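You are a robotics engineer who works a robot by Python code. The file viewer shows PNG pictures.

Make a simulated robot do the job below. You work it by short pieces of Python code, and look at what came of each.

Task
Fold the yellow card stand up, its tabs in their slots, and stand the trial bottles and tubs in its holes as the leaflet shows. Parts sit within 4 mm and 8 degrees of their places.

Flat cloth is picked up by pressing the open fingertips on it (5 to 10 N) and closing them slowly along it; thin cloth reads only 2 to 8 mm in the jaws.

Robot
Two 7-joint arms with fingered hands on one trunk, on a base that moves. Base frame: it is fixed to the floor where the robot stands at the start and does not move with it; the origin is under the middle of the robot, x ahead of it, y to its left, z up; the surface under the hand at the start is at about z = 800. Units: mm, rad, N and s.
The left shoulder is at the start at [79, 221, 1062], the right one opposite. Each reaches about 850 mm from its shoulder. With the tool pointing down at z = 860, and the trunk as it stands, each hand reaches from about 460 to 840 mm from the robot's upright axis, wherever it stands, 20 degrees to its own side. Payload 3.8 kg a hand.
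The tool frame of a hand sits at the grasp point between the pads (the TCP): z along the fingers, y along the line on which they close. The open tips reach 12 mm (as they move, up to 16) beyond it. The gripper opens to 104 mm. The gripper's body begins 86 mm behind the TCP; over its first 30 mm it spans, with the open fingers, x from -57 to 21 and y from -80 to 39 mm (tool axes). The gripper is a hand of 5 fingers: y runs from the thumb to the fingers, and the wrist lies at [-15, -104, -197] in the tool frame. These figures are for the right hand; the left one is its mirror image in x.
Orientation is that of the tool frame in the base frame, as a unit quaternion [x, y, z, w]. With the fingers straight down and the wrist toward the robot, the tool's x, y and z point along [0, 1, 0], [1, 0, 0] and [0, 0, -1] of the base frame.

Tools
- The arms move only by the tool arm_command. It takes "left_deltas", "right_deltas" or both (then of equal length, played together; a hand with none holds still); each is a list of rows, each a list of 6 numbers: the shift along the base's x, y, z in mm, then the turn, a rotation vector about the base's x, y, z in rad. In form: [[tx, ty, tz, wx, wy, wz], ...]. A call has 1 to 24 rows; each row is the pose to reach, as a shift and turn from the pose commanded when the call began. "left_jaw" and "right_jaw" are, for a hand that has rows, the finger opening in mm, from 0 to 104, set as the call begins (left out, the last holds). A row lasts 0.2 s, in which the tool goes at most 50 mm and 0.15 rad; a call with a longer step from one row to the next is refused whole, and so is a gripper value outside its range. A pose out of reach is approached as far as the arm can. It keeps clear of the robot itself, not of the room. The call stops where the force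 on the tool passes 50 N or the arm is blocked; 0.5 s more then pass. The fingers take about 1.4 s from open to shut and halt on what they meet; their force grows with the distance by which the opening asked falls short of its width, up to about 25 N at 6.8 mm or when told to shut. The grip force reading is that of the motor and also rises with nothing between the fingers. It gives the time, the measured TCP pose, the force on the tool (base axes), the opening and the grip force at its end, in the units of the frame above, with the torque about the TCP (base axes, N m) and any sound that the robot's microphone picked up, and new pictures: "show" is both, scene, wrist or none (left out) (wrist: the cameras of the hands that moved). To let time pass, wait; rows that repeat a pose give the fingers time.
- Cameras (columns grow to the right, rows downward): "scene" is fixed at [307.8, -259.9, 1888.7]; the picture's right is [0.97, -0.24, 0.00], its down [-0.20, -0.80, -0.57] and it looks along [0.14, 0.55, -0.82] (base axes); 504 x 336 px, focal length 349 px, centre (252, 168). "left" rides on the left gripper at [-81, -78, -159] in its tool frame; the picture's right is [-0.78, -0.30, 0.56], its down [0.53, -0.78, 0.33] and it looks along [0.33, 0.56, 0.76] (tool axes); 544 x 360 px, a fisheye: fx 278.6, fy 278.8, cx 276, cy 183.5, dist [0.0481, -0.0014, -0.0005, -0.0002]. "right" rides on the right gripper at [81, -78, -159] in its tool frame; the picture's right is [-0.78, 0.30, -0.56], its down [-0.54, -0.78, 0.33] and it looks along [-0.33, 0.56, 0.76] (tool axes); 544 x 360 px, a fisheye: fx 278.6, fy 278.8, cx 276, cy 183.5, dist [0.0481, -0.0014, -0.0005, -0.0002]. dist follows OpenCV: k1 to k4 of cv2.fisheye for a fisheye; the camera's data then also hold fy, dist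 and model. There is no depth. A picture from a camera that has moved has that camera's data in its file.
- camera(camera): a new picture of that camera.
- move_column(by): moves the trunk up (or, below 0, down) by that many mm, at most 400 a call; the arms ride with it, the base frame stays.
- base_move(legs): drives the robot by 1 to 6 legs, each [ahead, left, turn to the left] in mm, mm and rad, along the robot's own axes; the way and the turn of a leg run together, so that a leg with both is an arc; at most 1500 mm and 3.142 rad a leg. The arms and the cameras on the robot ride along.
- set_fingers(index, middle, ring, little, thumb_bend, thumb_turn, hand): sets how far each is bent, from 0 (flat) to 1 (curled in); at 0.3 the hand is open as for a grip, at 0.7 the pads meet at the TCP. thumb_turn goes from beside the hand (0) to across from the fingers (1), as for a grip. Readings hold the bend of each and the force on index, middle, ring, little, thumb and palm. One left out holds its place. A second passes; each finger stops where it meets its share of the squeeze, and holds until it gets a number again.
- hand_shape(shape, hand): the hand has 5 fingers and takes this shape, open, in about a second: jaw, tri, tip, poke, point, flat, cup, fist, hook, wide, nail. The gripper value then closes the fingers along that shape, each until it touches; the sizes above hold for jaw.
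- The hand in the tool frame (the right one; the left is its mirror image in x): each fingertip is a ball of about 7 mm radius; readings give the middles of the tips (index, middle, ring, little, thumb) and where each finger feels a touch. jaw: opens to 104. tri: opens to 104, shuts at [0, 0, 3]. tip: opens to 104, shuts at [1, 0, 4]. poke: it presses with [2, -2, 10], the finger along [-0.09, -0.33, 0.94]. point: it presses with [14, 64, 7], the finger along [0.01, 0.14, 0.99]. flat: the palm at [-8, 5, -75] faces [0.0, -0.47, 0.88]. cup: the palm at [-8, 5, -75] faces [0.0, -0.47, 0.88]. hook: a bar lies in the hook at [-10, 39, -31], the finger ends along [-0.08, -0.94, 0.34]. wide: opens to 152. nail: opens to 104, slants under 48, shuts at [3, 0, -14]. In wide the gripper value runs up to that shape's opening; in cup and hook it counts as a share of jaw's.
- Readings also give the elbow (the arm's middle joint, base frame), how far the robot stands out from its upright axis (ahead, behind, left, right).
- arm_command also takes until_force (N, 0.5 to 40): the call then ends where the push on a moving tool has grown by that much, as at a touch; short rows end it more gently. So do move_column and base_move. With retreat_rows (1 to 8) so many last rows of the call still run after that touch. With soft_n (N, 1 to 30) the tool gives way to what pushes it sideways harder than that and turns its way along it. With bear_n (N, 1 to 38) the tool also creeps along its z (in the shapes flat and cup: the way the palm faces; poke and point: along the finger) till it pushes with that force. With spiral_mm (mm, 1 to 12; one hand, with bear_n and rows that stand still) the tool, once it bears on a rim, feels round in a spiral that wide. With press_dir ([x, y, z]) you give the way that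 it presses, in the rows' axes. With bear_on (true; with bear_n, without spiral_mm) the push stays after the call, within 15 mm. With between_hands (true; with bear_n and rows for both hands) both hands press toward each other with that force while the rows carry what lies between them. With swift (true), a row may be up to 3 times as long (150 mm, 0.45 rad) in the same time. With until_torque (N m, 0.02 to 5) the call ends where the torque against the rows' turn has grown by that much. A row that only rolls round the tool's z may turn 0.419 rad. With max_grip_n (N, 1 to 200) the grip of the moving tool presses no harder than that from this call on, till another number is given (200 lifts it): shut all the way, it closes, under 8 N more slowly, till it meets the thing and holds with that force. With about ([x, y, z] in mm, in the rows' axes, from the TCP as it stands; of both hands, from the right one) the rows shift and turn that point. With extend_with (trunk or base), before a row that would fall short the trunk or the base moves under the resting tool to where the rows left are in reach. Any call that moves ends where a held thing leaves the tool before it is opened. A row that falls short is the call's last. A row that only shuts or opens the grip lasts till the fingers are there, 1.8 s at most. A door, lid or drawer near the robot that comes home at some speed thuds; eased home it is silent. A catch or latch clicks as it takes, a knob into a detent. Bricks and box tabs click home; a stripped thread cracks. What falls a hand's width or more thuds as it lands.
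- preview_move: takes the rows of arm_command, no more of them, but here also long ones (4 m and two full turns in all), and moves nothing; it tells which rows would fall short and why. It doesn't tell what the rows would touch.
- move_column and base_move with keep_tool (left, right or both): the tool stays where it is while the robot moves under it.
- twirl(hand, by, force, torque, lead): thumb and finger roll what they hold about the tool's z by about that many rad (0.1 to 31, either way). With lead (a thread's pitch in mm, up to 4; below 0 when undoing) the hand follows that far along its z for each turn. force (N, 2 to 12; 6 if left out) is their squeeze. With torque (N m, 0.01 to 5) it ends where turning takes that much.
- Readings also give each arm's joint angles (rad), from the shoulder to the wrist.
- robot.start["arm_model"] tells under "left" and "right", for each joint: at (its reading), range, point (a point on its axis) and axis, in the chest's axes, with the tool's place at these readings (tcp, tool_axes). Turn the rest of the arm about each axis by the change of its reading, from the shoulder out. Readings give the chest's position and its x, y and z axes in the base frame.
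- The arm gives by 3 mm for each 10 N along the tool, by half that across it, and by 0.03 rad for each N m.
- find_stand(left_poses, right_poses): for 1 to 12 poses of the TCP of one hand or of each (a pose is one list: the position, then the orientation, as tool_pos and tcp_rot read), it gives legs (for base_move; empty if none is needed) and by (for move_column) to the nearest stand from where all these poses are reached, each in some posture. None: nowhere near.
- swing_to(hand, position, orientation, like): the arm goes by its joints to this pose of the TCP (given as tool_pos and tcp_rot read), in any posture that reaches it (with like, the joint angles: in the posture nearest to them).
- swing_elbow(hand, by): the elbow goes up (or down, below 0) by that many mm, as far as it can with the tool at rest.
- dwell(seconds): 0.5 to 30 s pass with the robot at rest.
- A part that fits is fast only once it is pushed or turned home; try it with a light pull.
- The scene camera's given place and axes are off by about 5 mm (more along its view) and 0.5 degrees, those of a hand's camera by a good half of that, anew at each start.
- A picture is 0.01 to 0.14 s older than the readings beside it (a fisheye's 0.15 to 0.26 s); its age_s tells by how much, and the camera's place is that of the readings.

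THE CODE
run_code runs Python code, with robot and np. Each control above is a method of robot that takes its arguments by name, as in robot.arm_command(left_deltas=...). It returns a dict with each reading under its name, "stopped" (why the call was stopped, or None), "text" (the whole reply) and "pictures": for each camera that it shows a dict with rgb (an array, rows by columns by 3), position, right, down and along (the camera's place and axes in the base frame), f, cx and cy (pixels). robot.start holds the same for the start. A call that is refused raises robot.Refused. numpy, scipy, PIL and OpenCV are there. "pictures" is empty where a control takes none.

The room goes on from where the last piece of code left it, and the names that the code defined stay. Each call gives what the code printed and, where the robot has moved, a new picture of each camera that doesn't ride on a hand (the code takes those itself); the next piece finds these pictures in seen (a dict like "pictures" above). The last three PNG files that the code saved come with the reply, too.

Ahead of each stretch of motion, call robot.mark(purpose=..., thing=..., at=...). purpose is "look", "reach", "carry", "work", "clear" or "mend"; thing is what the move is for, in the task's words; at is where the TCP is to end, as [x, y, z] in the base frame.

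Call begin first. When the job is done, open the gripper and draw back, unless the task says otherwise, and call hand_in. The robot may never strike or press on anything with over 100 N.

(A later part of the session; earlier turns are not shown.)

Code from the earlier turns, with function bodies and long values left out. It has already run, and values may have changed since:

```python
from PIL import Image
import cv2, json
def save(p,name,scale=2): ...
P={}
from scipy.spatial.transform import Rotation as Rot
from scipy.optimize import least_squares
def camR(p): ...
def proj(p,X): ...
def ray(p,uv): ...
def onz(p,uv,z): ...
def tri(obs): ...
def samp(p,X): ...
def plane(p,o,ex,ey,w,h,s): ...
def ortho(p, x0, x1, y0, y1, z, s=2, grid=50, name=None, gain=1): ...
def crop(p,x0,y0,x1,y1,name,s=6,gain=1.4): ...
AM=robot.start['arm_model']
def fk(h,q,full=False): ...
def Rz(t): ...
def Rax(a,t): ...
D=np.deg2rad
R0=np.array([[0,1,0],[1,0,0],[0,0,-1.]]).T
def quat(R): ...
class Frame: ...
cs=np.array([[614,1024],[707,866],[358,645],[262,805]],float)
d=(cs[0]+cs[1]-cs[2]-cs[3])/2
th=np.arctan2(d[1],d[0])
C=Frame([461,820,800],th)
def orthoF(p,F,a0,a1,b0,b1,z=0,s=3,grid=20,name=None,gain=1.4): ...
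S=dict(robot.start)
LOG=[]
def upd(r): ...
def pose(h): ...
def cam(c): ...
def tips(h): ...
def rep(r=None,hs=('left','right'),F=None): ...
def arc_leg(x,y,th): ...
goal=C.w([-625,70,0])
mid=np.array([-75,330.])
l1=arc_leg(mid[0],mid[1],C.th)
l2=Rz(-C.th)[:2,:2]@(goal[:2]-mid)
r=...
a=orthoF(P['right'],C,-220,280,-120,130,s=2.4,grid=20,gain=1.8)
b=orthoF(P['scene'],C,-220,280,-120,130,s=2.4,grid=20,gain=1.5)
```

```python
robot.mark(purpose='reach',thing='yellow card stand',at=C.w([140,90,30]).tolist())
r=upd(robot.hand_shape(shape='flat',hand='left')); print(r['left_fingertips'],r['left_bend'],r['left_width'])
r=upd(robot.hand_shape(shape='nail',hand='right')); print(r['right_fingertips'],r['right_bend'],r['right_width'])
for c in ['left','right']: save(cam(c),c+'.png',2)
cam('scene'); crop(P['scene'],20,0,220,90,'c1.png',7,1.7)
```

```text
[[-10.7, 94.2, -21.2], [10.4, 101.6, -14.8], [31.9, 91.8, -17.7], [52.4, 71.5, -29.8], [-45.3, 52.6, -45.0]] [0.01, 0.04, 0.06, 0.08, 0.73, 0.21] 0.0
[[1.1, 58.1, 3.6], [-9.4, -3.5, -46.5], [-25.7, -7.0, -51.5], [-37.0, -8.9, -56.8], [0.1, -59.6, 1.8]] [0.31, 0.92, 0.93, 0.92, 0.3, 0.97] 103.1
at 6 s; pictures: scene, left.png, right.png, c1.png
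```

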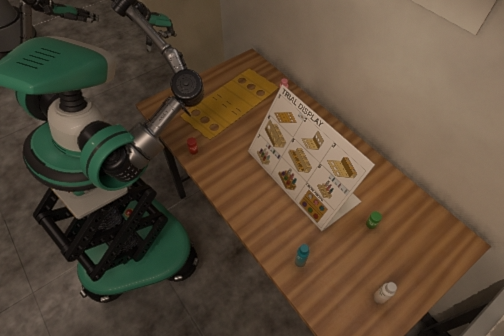

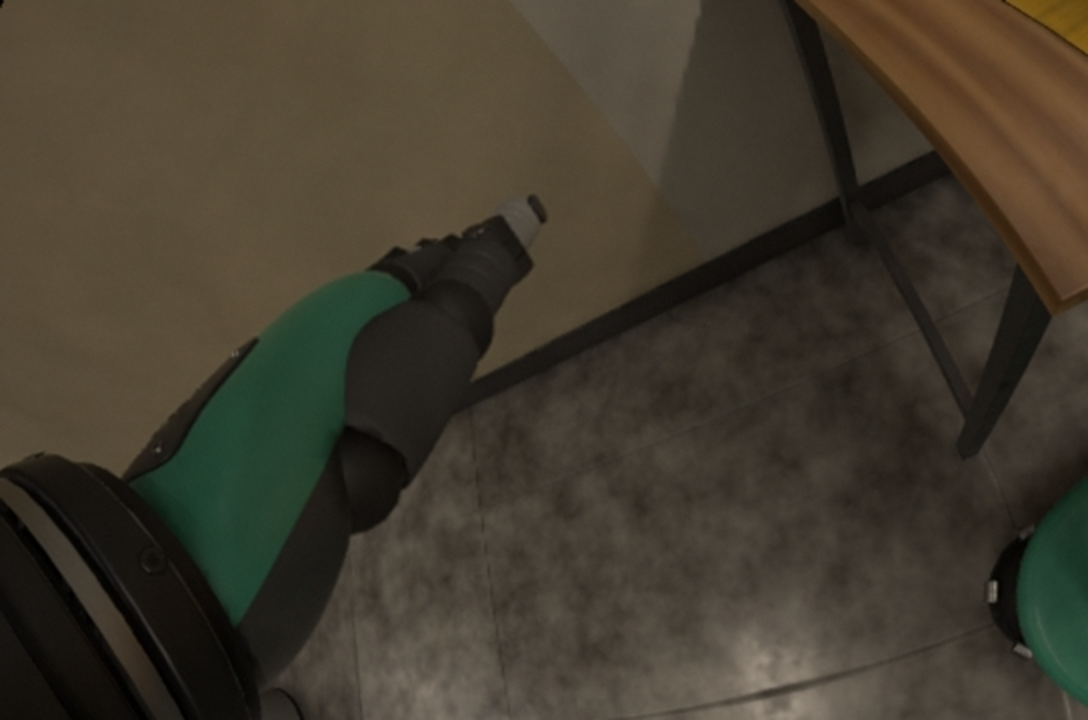

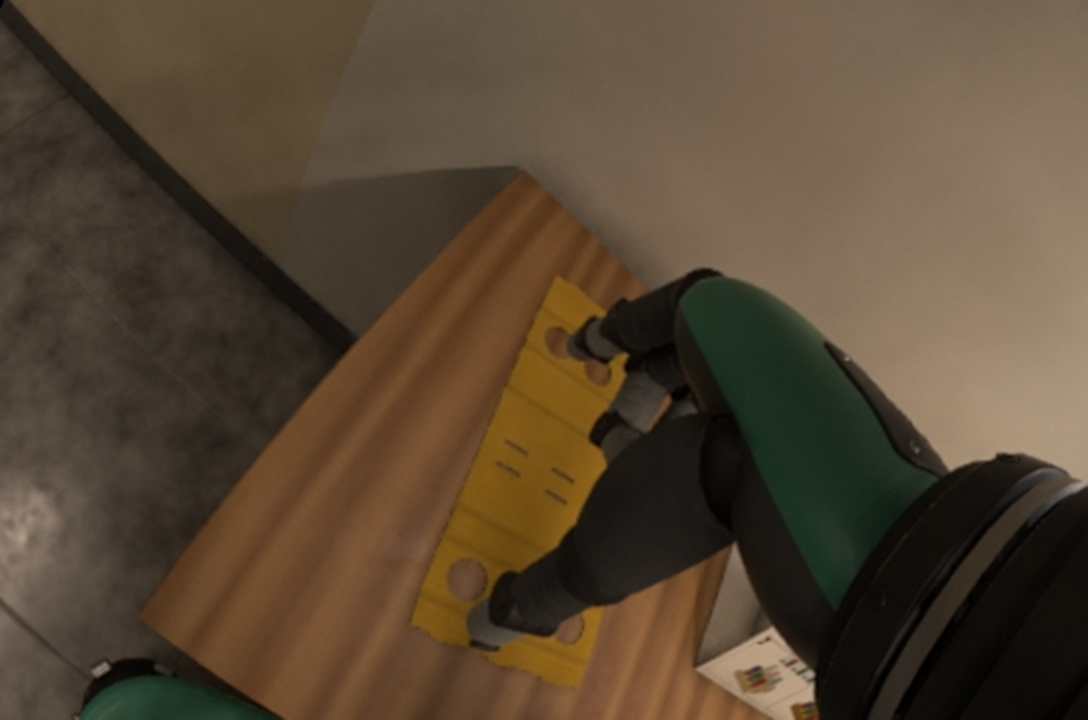

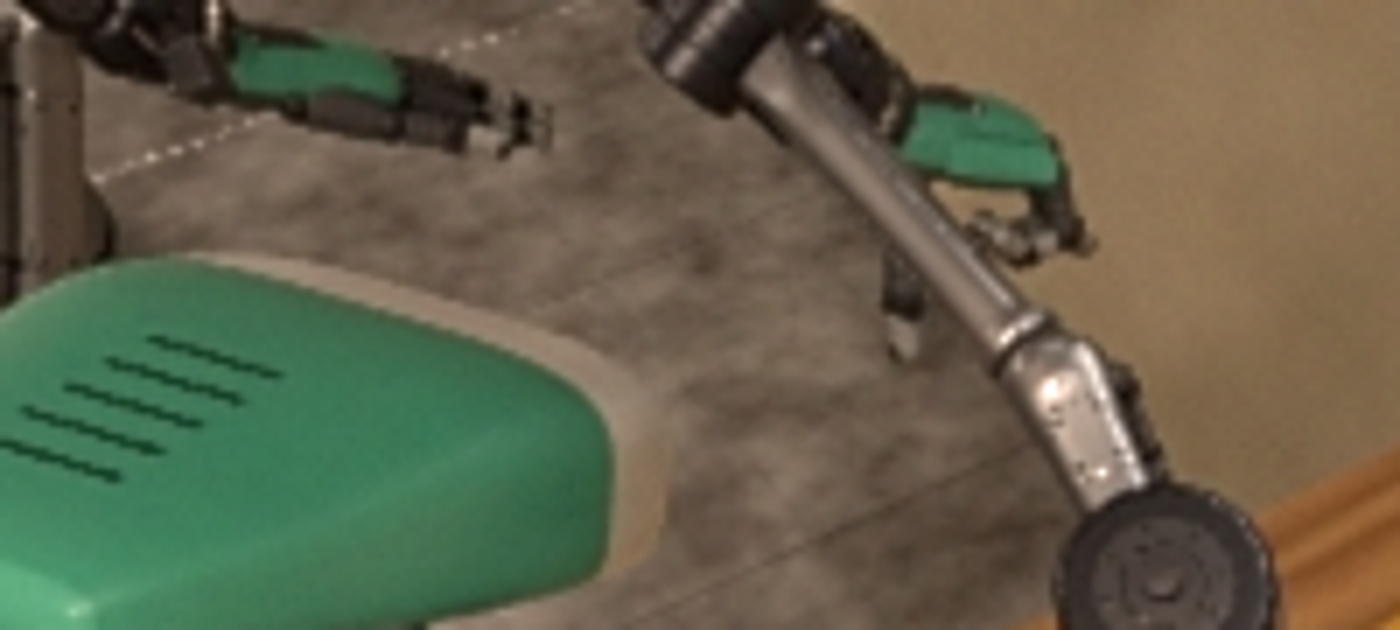

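```python
from scipy.spatial.transform import Slerp
from scipy.interpolate import PchipInterpolator
def dense(start,wps,v=40,w=0.12):
    ps=[start]+list(wps)
    c=[0]
    for (p0,Ra),(p1,Rb) in zip(ps[:-1],ps[1:]):
        c.append(c[-1]+max(np.linalg.norm(np.array(p1)-p0)/v,Rot.from_matrix(Rb@Ra.T).magnitude()/w,1e-3))
    c=np.array(c); X=np.array([p for p,R in ps])
    f=PchipInterpolator(c,X) if len(ps)>2 else (lambda s: X[0]+np.outer(s/c[-1],X[1]-X[0]))
    sl=Slerp(c,Rot.from_matrix([R for p,R in ps]))
    return c[-1],f,sl
def mkrows(h,wps,n=None,v=40,w=0.12,ease=True,start=None):
    st=start or pose(h); T,f,sl=dense(st,wps,v,w)
    nn=n or max(1,int(np.ceil(T+(1.0 if ease and T>1 else 0))))
    while True:
        t=np.arange(1,nn+1)/nn
        if ease and nn>2:
            e=min(1.5/nn,0.4); t=np.where(t<e,t*t/(2*e),np.where(t>1-e,1-e-(1-t)**2/(2*e),t-e/2))/(1-e)
        s=np.clip(t,0,1)*T; X=f(s); Rs=sl(s)
        rows=np.c_[X-st[0],(Rs*Rot.from_matrix(st[1]).inv()).as_rotvec()]
        dX=np.linalg.norm(np.diff(np.vstack([st[0],X]),axis=0),axis=1)
        Ra=Rot.concatenate([Rot.from_matrix(st[1]),Rs]); dR=(Ra[1:]*Ra[:-1].inv()).magnitude()
        if n or (dX.max()<49 and dR.max()<0.147): return rows
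        nn+=1
def go(L=None,R=None,v=40,w=0.12,ease=True,hold=0,preview=False,quiet=False,**kw):
    d={h:x for h,x in (('left',L),('right',R)) if x is not None}
    n=max(len(mkrows(h,x,None,v,w,ease)) for h,x in d.items())
    a={}
    for h,x in d.items():
        rw=mkrows(h,x,n,v,w,ease).tolist(); a[h+'_deltas']=rw+[rw[-1]]*hold
    if preview:
        r=robot.preview_move(**a); print(n,r['text']); return r
    r=upd(robot.arm_command(**a,**kw))
    if not quiet: rep(r,hs=tuple(d))
    return r
def chestT(): return np.array(S['chest position']),np.array(S['chest axes']).T
def ik(h,p,R,q0=None,wq=0.02):
    o,Rc=chestT(); pc=Rc.T@(np.array(p)-o); Rr=Rc.T@R; q0=np.array(S[h+'_joint angles'] if q0 is None else q0)
    lo,hi=np.array(AM[h]['range']).T
    def f(q):
        x,Rq=fk(h,q); return np.r_[(x-pc)/100,Rot.from_matrix(Rq@Rr.T).as_rotvec()*2,wq*(q-q0)]
    s=least_squares(f,np.clip(q0,lo+.02,hi-.02),bounds=(lo+.01,hi-.01)); x,Rq,pts,ax=fk(h,s.x,True)
    return s.x,np.linalg.norm(x-pc),np.rad2deg(Rot.from_matrix(Rq@Rr.T).magnitude()),pts@Rc.T+o
FT=np.array([[-10.7,94.2,-21.2],[10.4,101.6,-14.8],[31.9,91.8,-17.7],[52.4,71.5,-29.8],[-45.3,52.6,-45.0]])
def flatR(yaw,inc,level=(0,1)):
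    f=np.array([0,.88,.47]); f/=np.linalg.norm(f); n=np.array([0,-f[2],f[1]]); T=np.c_[f,n,np.cross(f,n)]
    fw=np.array([np.cos(inc)*np.cos(yaw),np.cos(inc)*np.sin(yaw),-np.sin(inc)]); nw=np.array([-np.sin(inc)*np.cos(yaw),-np.sin(inc)*np.sin(yaw),-np.cos(inc)])
    R=np.c_[fw,nw,np.cross(fw,nw)]@T.T
    s=least_squares(lambda r:[(Rax(fw,r[0])@R@(FT[level[0]]-FT[level[1]]))[2]],[0.]).x[0]
    return Rax(fw,s)@R
RL=flatR(D(-60),D(22)); print((FT-FT[1])@RL.T, 'wrist',RL@(np.array([15,-104,-197])-FT[1]),'cam',RL@(np.array([-81,-78,-159])-FT[1]))
def Lp(F,tip,R=None):
    R=RL if R is None else R
    return F.w(np.array(tip)-R@FT[1]),F.R@R
C2=Frame(C.w([-140,39,0]),C.th)
for t in [[153,87,9],[-30,60,9],[130,150,70]]:
    q,e,ea,pts=ik('left',*Lp(C2,t)); print(np.round(q,2).tolist(),round(e,1),round(ea,1),C2.l(pts[[3,5]]).round(0).tolist())
for F,t,tl in [(C,[0,-6,13],0),(C2,[220,55,10],10),(C2,[220,55,10],25),(C2,[40,20,60],-30)]:
    q,e,ea,pts=ik('right',F.w(t),F.R@Rax([0,1,0],D(tl))@R0); print(np.round(q,2).tolist(),round(e,1),round(ea,1),C2.l(pts[[3,5]]).round(0).tolist())
go(L=[Lp(C2,[110,200,110])],R=[(C.w([-10,-6,70]),C.R@R0)],preview=True)
```

```text
[[-23.2  -1.5   0. ]
 [  0.    0.    0. ]
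 [ 14.5  17.3   7.5]
 [ 21.6  43.7  22.7]
 [-76.1  22.9  10.2]] wrist [-123.9  187.5  158.1] cam [-188.4  127.    98.9]
[0.7, 0.34, -0.2, 1.74, 0.86, -1.43, -0.89] 0.0 0.0 [[-260.0, 346.0, 25.0], [29.0, 275.0, 167.0]]
[0.18, 0.61, -0.19, 2.44, 0.84, -1.35, -0.55] 0.0 0.0 [[-394.0, 418.0, 18.0], [-154.0, 248.0, 167.0]]
[0.72, 0.48, -0.08, 1.84, 1.03, -1.57, -0.86] 0.0 0.0 [[-262.0, 387.0, 44.0], [6.0, 338.0, 228.0]]
[1.64, 0.61, -1.49, 1.66, -2.3, 1.26, -2.0] 0.0 0.0 [[-154.0, -329.0, 218.0], [36.0, -60.0, 210.0]]
[1.68, -0.03, -1.4, 0.68, -2.11, 1.22, -2.38] 0.1 0.0 [[-118.0, -150.0, 228.0], [151.0, 40.0, 222.0]]
[1.73, -0.26, -1.26, 0.19, -2.02, 1.28, -2.68] 15.5 4.8 [[-132.0, -86.0, 247.0], [177.0, 28.0, 232.0]]
[1.89, 0.53, -1.9, 2.21, -2.85, 1.57, -1.27] 0.0 0.0 [[-140.0, -311.0, 271.0], [-149.0, 5.0, 179.0]]
11 every row is in reach
left fingertips at the last pose, as now bent (base frame): [[288.0, 992.0, 910.0], [312.0, 1004.0, 916.0], [315.0, 1026.0, 925.0], [305.0, 1055.0, 937.0], [238.0, 986.0, 925.0]]
right fingertips at the last pose, as now bent (base frame): [[504.0, 841.0, 867.0], [458.0, 801.0, 916.0], [463.0, 785.0, 922.0], [467.0, 773.0, 926.0], [406.0, 778.0, 868.0]]
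at 6 s; pictures: scene
```

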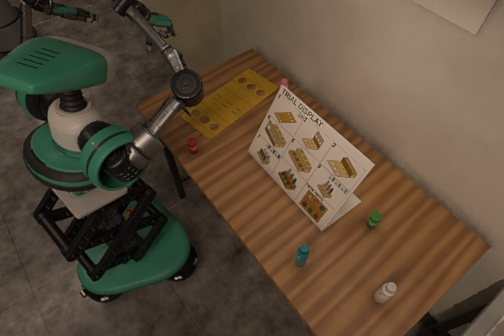

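```python
robot.mark(purpose='reach',thing='yellow card stand',at=C.w([-5,-6,60]).tolist())
r=upd(robot.base_move(legs=[[65,15,0]])); print(r['stopped'],S['robot x, y, heading'])
r=go(L=[Lp(C2,[110,190,100])],R=[(C.w([-40,30,150]),C.R@R0),(C.w([-5,-6,55]),C.R@R0)])
print(C.l(S['left_elbow']),C.l(S['right_elbow']))
for c in ['left','right']: save(cam(c),c+'.png',2)
```

```text
None [-61.2, 592.9, 0.562]
t 11.4 stopped: None | ["left joints allow a turn about the tool's z of: [2.967, -1.92]", "right joints allow a turn about the tool's z of: [5.411, -0.698]"]
left pos [-75.1 319.4  72.8] y [0.38, -0.92, 0.09] z [0.27, 0.01, -0.96] F [-1.   0.4 -0.7] w 0.0 ff [0.1, 0.0, 0.0, 0.0, 0.0, 0.0] q [0.5, 1.21, -0.14, 2.17, 1.54, -1.12, -0.64]
right pos [-5.3 -4.9 57.5] y [1.0, 0.0, 0.0] z [0.0, 0.0, -1.0] F [0.5 0.2 0. ] w 104.0 ff [0.1, 0.0, 0.1, 0.0, 0.1, 0.0] q [1.78, 0.78, -1.56, 1.99, -2.21, 1.36, -1.86]
[-426.6  579.6  166.6] [-253.8 -317.   255.2]
at 11 s; pictures: scene, left.png, right.png
```

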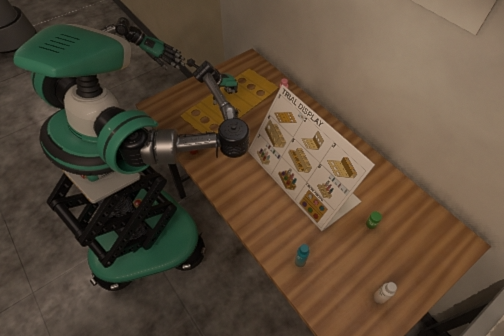

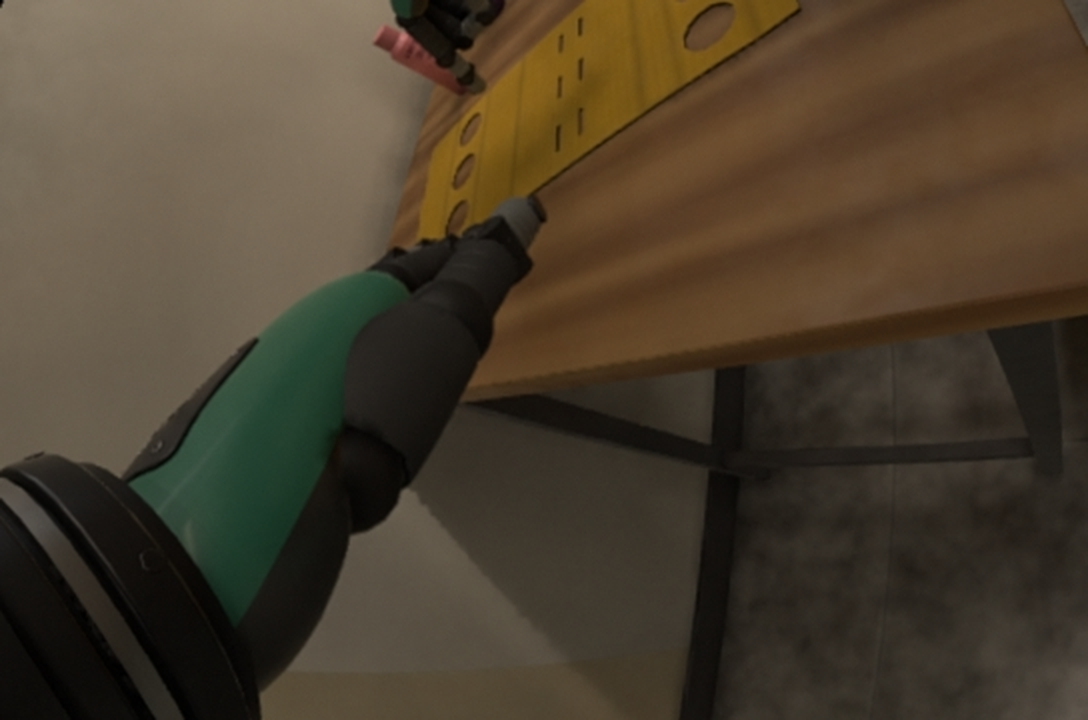

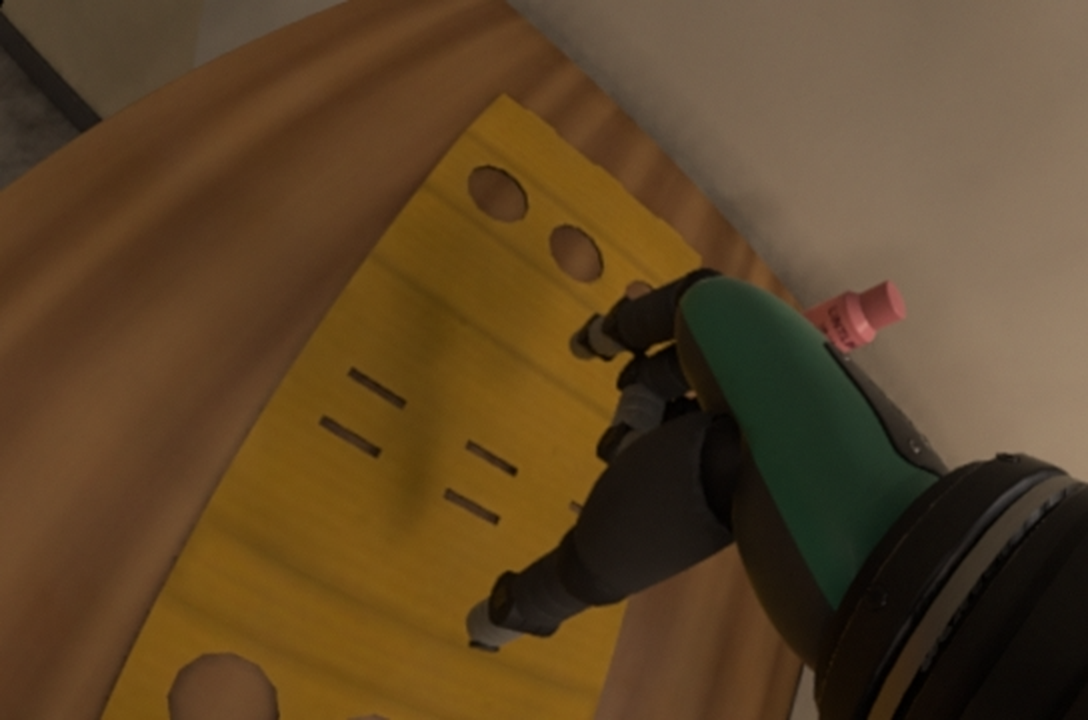

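```python
a=orthoF(P['right'],C,-130,260,-110,110,z=2,s=3.2,grid=20,gain=1.9)
b=orthoF(P['left'],C,-130,260,-110,110,z=2,s=3.2,grid=20,gain=1.9)
Image.fromarray(np.hstack([a,b])).save('o1.png')
crop(P['right'],140,30,370,280,'c1.png',5,1.9)
crop(P['left'],170,0,420,140,'c2.png',6,1.9)
print('R tips in right cam',proj(P['right'],tips('right')[[0,4]]),'R tips in left cam',proj(P['left'],tips('right')[[0]]),'L thumb in left cam',proj(P['left'],tips('left')[[4]]))
```

```text
R tips in right cam [[293.  171.6]
 [241.4 316.9]] R tips in left cam [[238.7  43.3]] L thumb in left cam [[264. 113.]]
at 11 s; pictures: o1.png, c1.png, c2.png
```

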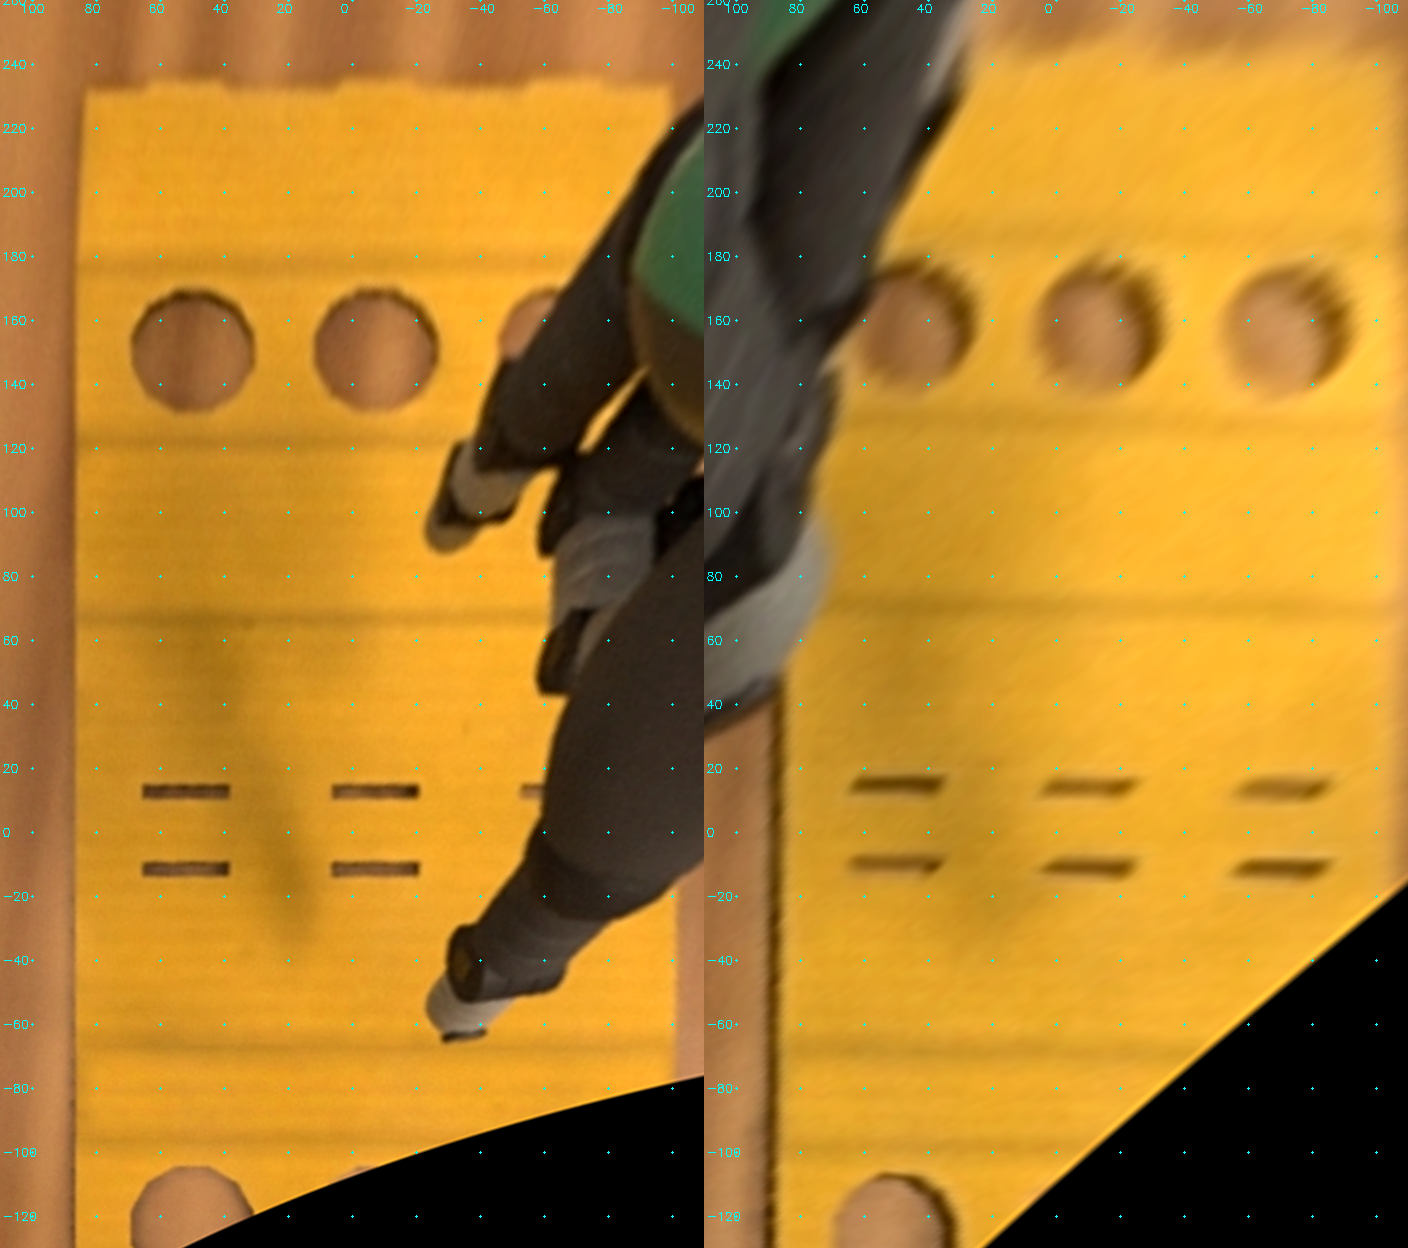

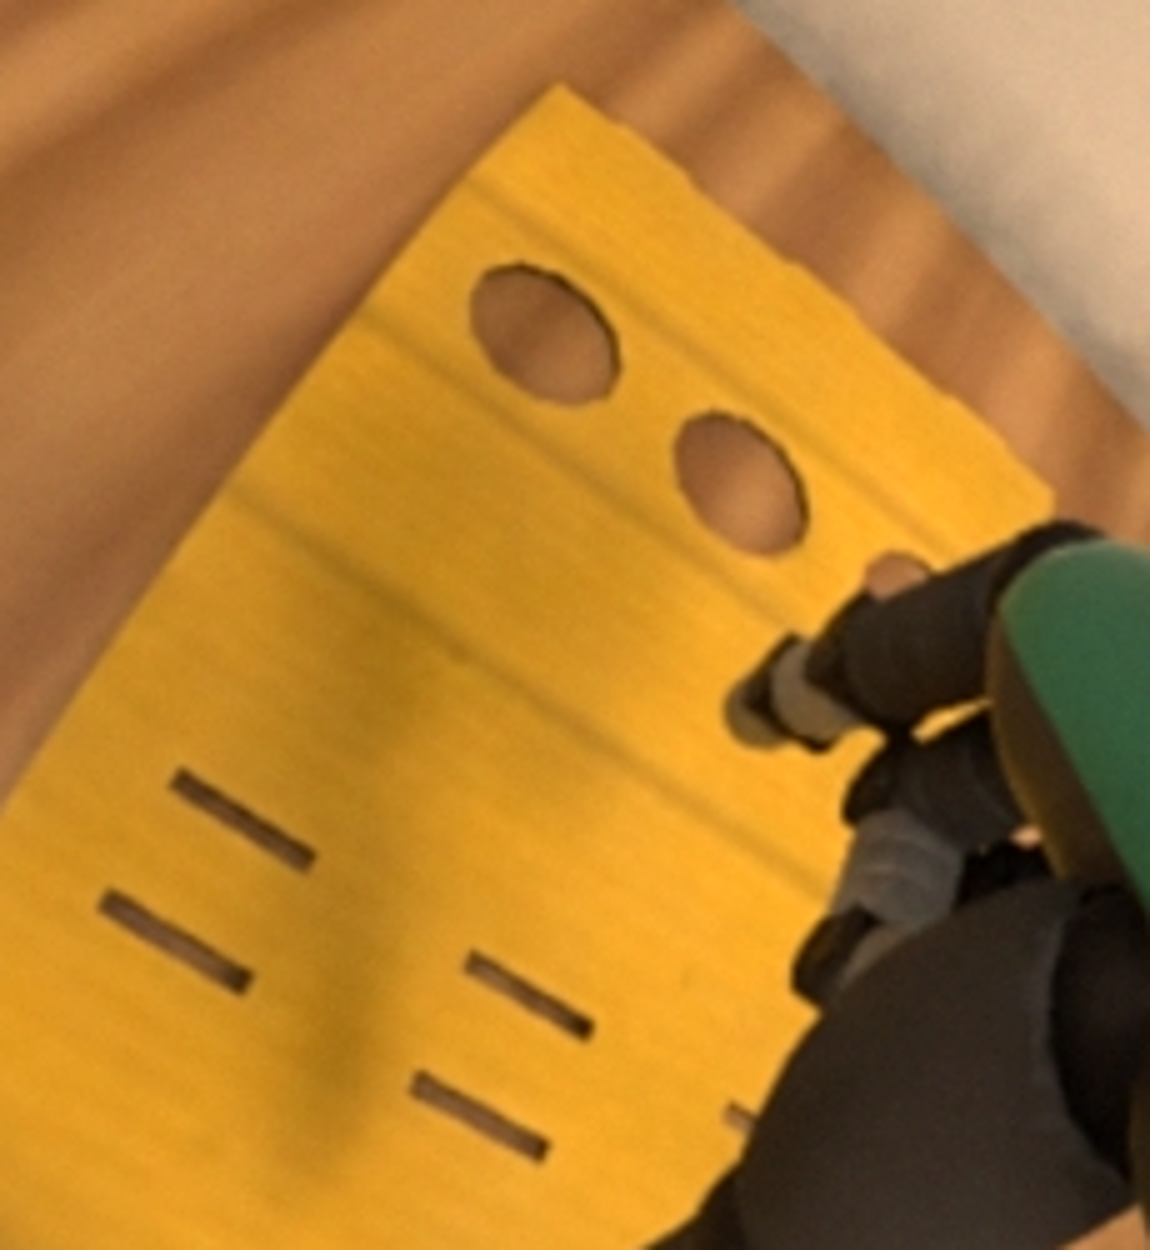

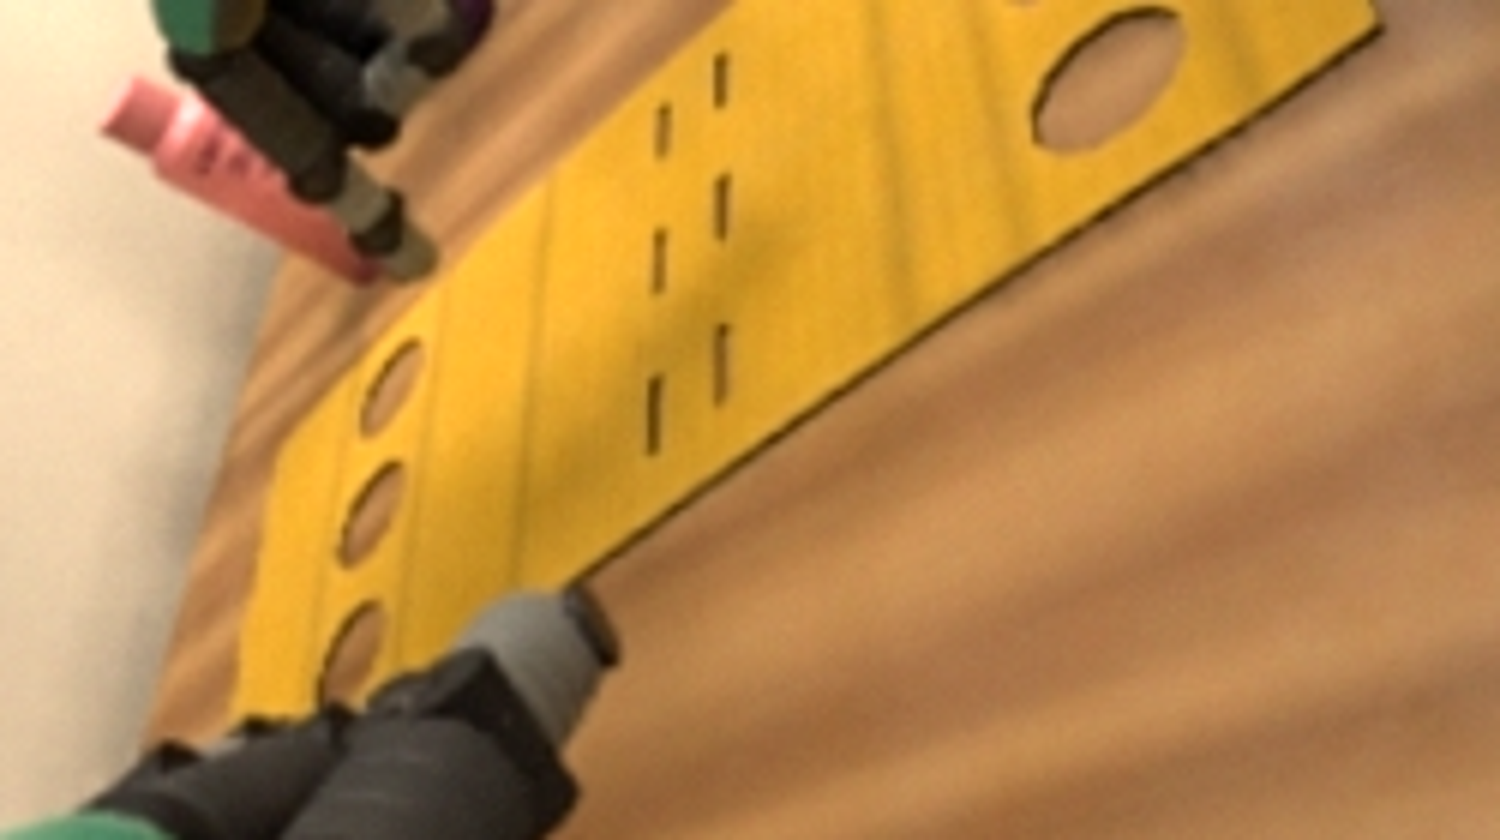

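```python
robot.mark(purpose='reach',thing='yellow card stand',at=C.w([-3,-7,13]).tolist())
go(R=[(C.w([-3,-7,24]),C.R@R0)],quiet=True)
r=go(R=[(C.w([-3,-7,6]),C.R@R0)],v=3,ease=False,until_force=3)
print(C.l(tips('right')), S['right_fingertips'])
print(r['text'])
```

```text
t 13.9 stopped: stopped in row 6 (right hand): the force on the tool changed by as much as was asked; the commanded pose now lies on the row's line, as far along as the tool got | ["right joints allow a turn about the tool's z of: [5.236, -0.698]", "stopped in row 6 (right hand): the force on the tool changed by as much as was asked; the commanded pose now lies on the row's line, as far along as the tool got"]
right pos [-3.4 -5.9 11.3] y [1.0, 0.0, 0.0] z [0.0, 0.0, -1.0] F [-0.4  0.   1.3] w 104.1 ff [0.5, 0.0, 0.1, 0.0, 0.5, 0.0] q [1.7, 0.77, -1.61, 1.97, -2.31, 1.29, -1.83]
[[ 55.8  -6.    9.6]
 [ -6.2 -15.6  58.5]
 [-11.3 -30.6  65.4]
 [-11.6 -43.1  72.5]
 [-63.1  -6.4   9.3]] [[-0.2, 59.2, 1.7], [-9.7, -2.8, -47.2], [-24.7, -7.9, -54.1], [-37.2, -8.2, -61.2], [-0.4, -59.7, 2.0]]
time_s: 13.9
left_tool_pos: [227.5, 1050.5, 872.8]
left_tcp_rot: [0.878, 0.459, 0.136, -0.018]
left_contact_force: [0.5, 0.1, -0.6]
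left_moment: [0.0, -0.01, 0.0]
left_width: 0.0
left_grasp_force: 0.1
left_shape: flat
left_bend: [0.01, 0.0, 0.0, 0.03, 0.32, 0.0]
left_finger forces: [0.0, 0.0, 0.1, 0.0, 0.1, 0.1]
left_fingertips: [[-12.1, 93.0, -21.0], [10.6, 106.1, -19.4], [33.5, 96.8, -23.6], [54.5, 72.6, -33.2], [-41.7, 56.7, -46.7]]
left_joint angles: [0.501, 1.206, -0.14, 2.166, 1.538, -1.119, -0.641]
left_elbow: [-209.2, 1083.5, 965.2]
right_tool_pos: [461.2, 813.2, 811.3]
right_tcp_rot: [0.483, 0.875, 0.0, 0.0]
right_contact_force: [-0.4, -0.2, 1.3]
right_moment: [0.05, -0.01, 0.02]
right_width: 104.1
right_grasp_force: 0.1
right_shape: nail
right_bend: [0.3, 0.93, 0.95, 0.96, 0.3, 0.97]
right_finger forces: [0.5, 0.0, 0.1, 0.0, 0.5, 0.0]
right_fingertips: [[-0.2, 59.2, 1.7], [-9.7, -2.8, -47.2], [-24.7, -7.9, -54.1], [-37.2, -8.2, -61.2], [-0.4, -59.7, 2.0]]
right_touch: [[0.2, 58.6, 8.9], -, -, -, [0.0, -60.5, 9.9]]
right_joint angles: [1.705, 0.773, -1.609, 1.97, -2.311, 1.292, -1.826]
right_elbow: [413.5, 415.8, 1036.9]
right joints allow a turn about the tool's z of: [5.236, -0.698]
trunk travel left (down, up): [-151.0, 305.0]
robot x, y, heading: [-61.4, 592.8, 0.562]
stands out: [624.0, 390.0, 570.0, 466.0]
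chest position: [-24.9, 616.9, 1074.3]
chest axes: [[0.8211, 0.5173, -0.2412], [-0.533, 0.8461, -0.0001], [0.204, 0.1286, 0.9705]]
stopped in row 6 (right hand): the force on the tool changed by as much as was asked; the commanded pose now lies on the row's line, as far along as the tool got
at 14 s; pictures: scene
```

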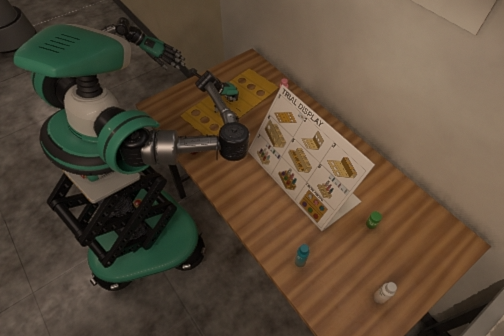

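```python
p,R=pose('right'); pl=C.l(p)
robot.mark(purpose='work',thing='yellow card stand',at=C.w(pl+[-140,47,0]).tolist())
r=go(R=[(C.w(pl+[-18,28,0]),C.R@R0),(C.w(pl+[-55,45,0]),C.R@R0),(C.w(pl+[-140,47,0]),C.R@R0)],v=16,bear_n=5)
print(r.get('right_touch'))
C2=Frame(C.w([-140,39.5,0]),C.th)
cam('right');cam('left');cam('scene')
a=orthoF(P['right'],C2,-130,260,-110,110,z=2,s=3.2,grid=20,gain=1.9)
b=orthoF(P['left'],C2,-130,260,-110,110,z=2,s=3.2,grid=20,gain=1.9)
Image.fromarray(np.hstack([a,b])).save('o1.png')
save(P['left'],'left.png')
```

```text
t 16.6 stopped: None | ["right joints allow a turn about the tool's z of: [4.887, -1.047]"]
right pos [-142.7   39.6   11.8] y [1.0, -0.01, -0.0] z [-0.0, 0.0, -1.0] F [2.1 0.9 7. ] w 85.4 ff [2.2, 0.0, 0.1, 0.1, 4.9, 0.0] q [1.67, 0.72, -1.64, 2.38, -2.41, 1.6, -1.46]
[[1.7, 56.4, 8.9], None, None, None, [-2.3, -59.7, 8.8]]
at 17 s; pictures: scene, o1.png, left.png
```

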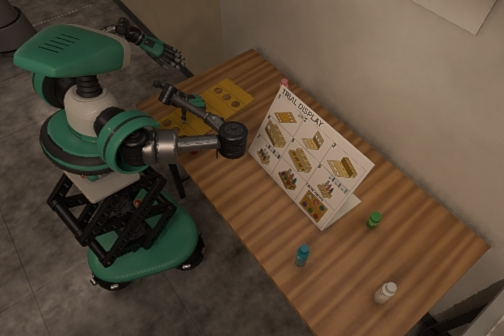

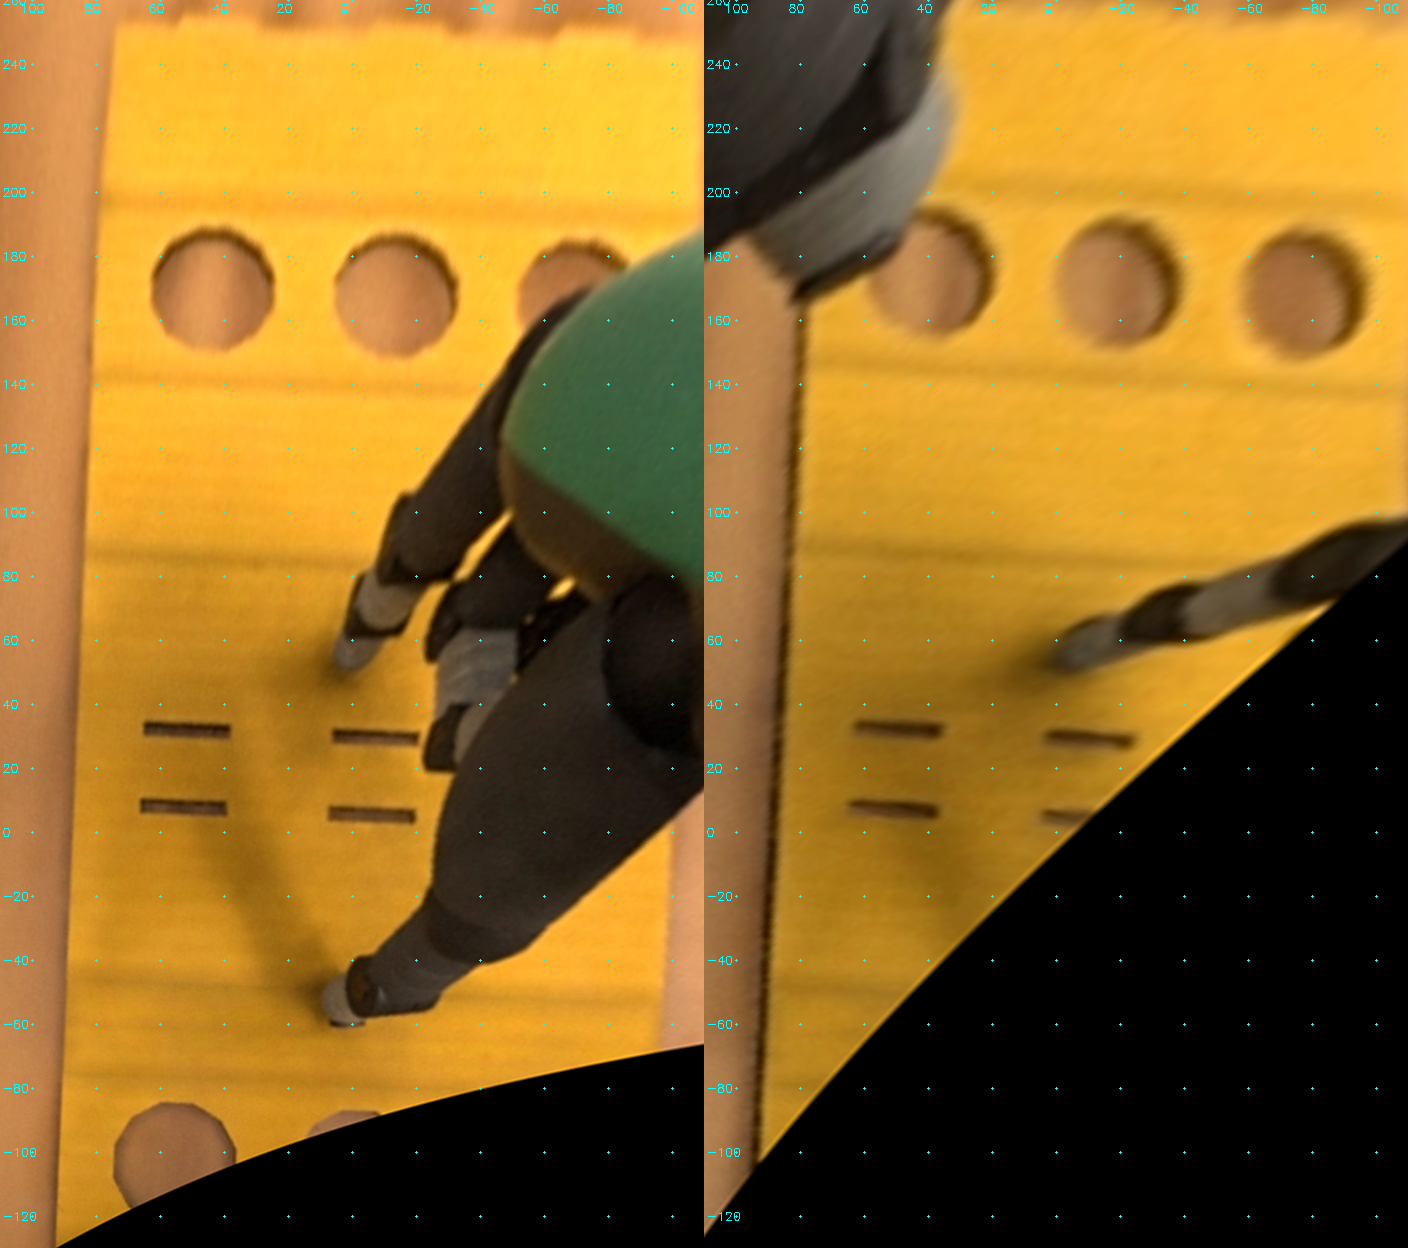

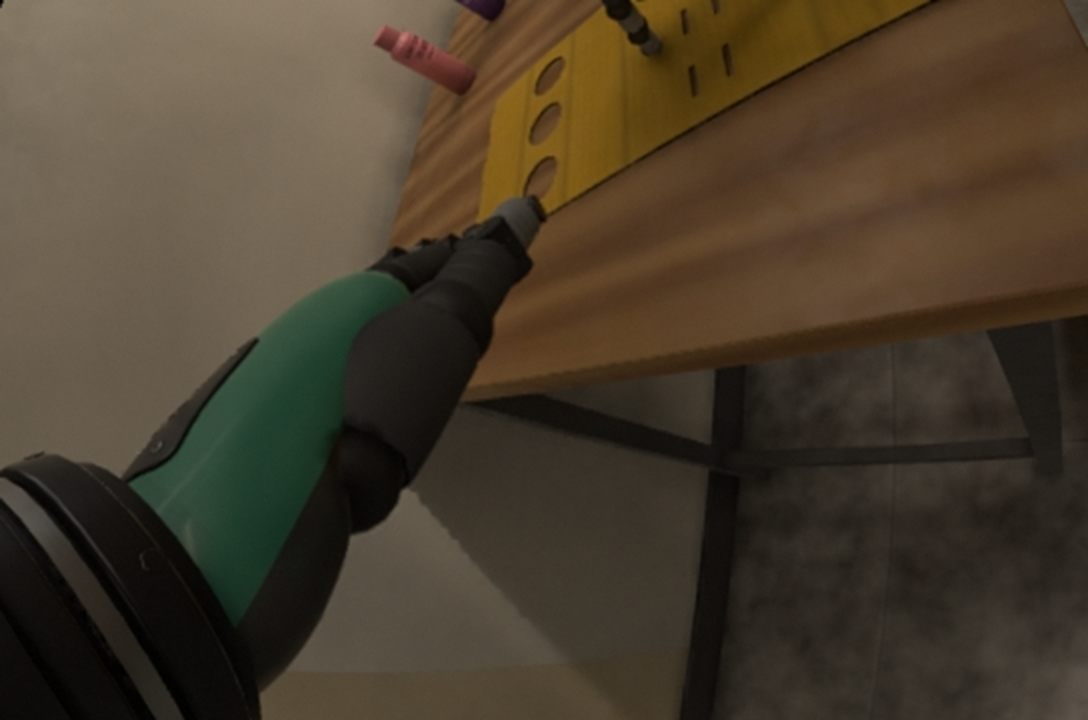

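```python
K=Frame(C2.w([17.7,-7,0]),C2.th+D(-2.4))
FT=np.array(S['left_fingertips']); RL=flatR(D(-60),D(22)); print((FT-FT[1])@RL.T)
ZT=2.2  # top of card
def chain(sgn,ang):
    Ls=[55.5,55.5,54.5,3] if sgn>0 else [29,55.5,28,3]
    p=np.array([sgn*66.8,ZT]); t=0; out=[p.copy()]
    for i,l in enumerate(Ls):
        if i<3: t+=D(ang[i])
        p=p+l*np.array([sgn*np.cos(t),np.sin(t)]); out.append(p.copy())
    return np.array(out)
def wire(F,ar,af):
    segs=[]; W=93.5
    def seg(a,b): segs.append(F.w(np.linspace(a,b,12)))
    for sg,an in ((1,ar),(-1,af)):
        c=chain(sg,an)
        for i in range(4): seg([c[i,0],-W,c[i,1]],[c[i,0],W,c[i,1]])
        for b in (-W,W):
            for i in range(3): seg([c[i,0],b,c[i,1]],[c[i+1,0],b,c[i+1,1]])
        m=(c[1]+c[2])/2; d=(c[2]-c[1])/55.5; t=np.linspace(0,2*np.pi,25)
        for b in (-57.5,0,57.5): segs.append(F.w(np.c_[m[0]+19.2*d[0]*np.cos(t),b+19.2*np.sin(t),m[1]+19.2*d[1]*np.cos(t)]))
        for b in (-59.3,0,59.3):
            seg([sg*12.2,b-13.5,ZT],[sg*12.2,b+13.5,ZT]); seg([c[4,0],b-12.5,c[4,1]],[c[4,0],b+12.5,c[4,1]])
    for b in (-W,W): seg([-66.8,b,ZT],[66.8,b,ZT])
    return segs
def over(p,segs,box=None,s=3,name=None,gain=1.8,pts=None):
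    x0,y0,x1,y1=box or (0,0,p['rgb'].shape[1],p['rgb'].shape[0])
    im=np.array(Image.fromarray(np.clip(p['rgb']*float(gain),0,255).astype(np.uint8)).crop((x0,y0,x1,y1)).resize((int((x1-x0)*s),int((y1-y0)*s)),Image.BICUBIC))
    for g in segs:
        uv=((proj(p,g)-[x0,y0])*s-0.5); cv2.polylines(im,[np.round(uv*8).astype(np.int32)],False,(0,90,255),1,cv2.LINE_AA,3)
    if pts is not None:
        for u in (proj(p,np.array(pts))-[x0,y0])*s: cv2.drawMarker(im,(int(u[0]),int(u[1])),(255,0,0),cv2.MARKER_CROSS,8,1)
    if name: Image.fromarray(im).save(name)
    return im
def RR(F,tilt=0,yaw=0,roll=0): return F.R@Rz(D(yaw))@Rax([1,0,0],D(roll))@Rax([0,1,0],D(tilt))@R0
robot.mark(purpose='reach',thing='yellow card stand',at=K.w([218,50,45]).tolist())
p,R=pose('right')
r=go(L=[Lp(K,[145,105,40]),Lp(K,[152,87,20])],R=[(p+[0,0,35],R),(K.w([150,35,70]),RR(K,8)),(K.w([218,50,40]),RR(K,12))],right_jaw=40,hold=1)
print(S['right_fingertips']); print(K.l(tips('right'))); print(K.l(tips('left')))
cam('right');cam('left')
over(P['right'],wire(K,[0,0,0],[0,0,0]),name='right.png',pts=np.vstack([tips('right')[[0,4]],tips('left')]))
over(P['left'],wire(K,[0,0,0],[0,0,0]),name='left.png',pts=np.vstack([tips('right')[[0,4]],tips('left')]))
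```

```text
[[-26.3   0.2   0. ]
 [  0.    0.    0. ]
 [ 15.   19.8   3.4]
 [ 20.7  52.   10.5]
 [-71.4  19.1  21.4]]
t 19.6 stopped: None | ["left joints allow a turn about the tool's z of: [2.793, -1.745]", "right joints allow a turn about the tool's z of: [0.873, -0.524]"]
left pos [-24.3 198.9 -10.2] y [0.46, -0.88, 0.1] z [0.06, -0.09, -0.99] F [ 0.1  0.2 -0.5] w 0.0 ff [0.0, 0.1, 0.1, 0.1, 0.0, 0.0] q [0.84, 0.73, -0.59, 1.85, 1.25, -1.21, -0.44]
right pos [97.  73.9 37.7] y [0.98, -0.04, -0.21] z [-0.21, 0.0, -0.98] F [ 0.1 -0.8  0.1] w 41.2 ff [0.0, 0.0, 0.1, 0.0, 0.1, 0.0] q [1.74, 0.26, -1.48, 1.16, -2.02, 1.35, -2.17]
[[0.7, 27.4, -14.0], [-9.7, -2.8, -47.2], [-24.8, -7.0, -55.2], [-36.0, -8.7, -61.5], [1.5, -27.8, -14.9]]
[[247.1  51.5  45.7]
 [224.5  41.   84.5]
 [222.2  25.9  93.2]
 [221.9  14.8  99.8]
 [193.3  52.   58. ]]
[[125.1  85.9  20.3]
 [151.3  85.7  20.3]
 [166.4 105.4  23.7]
 [172.1 137.6  30.9]
 [ 79.9 104.7  41.8]]
at 20 s; pictures: scene, right.png, left.png
```

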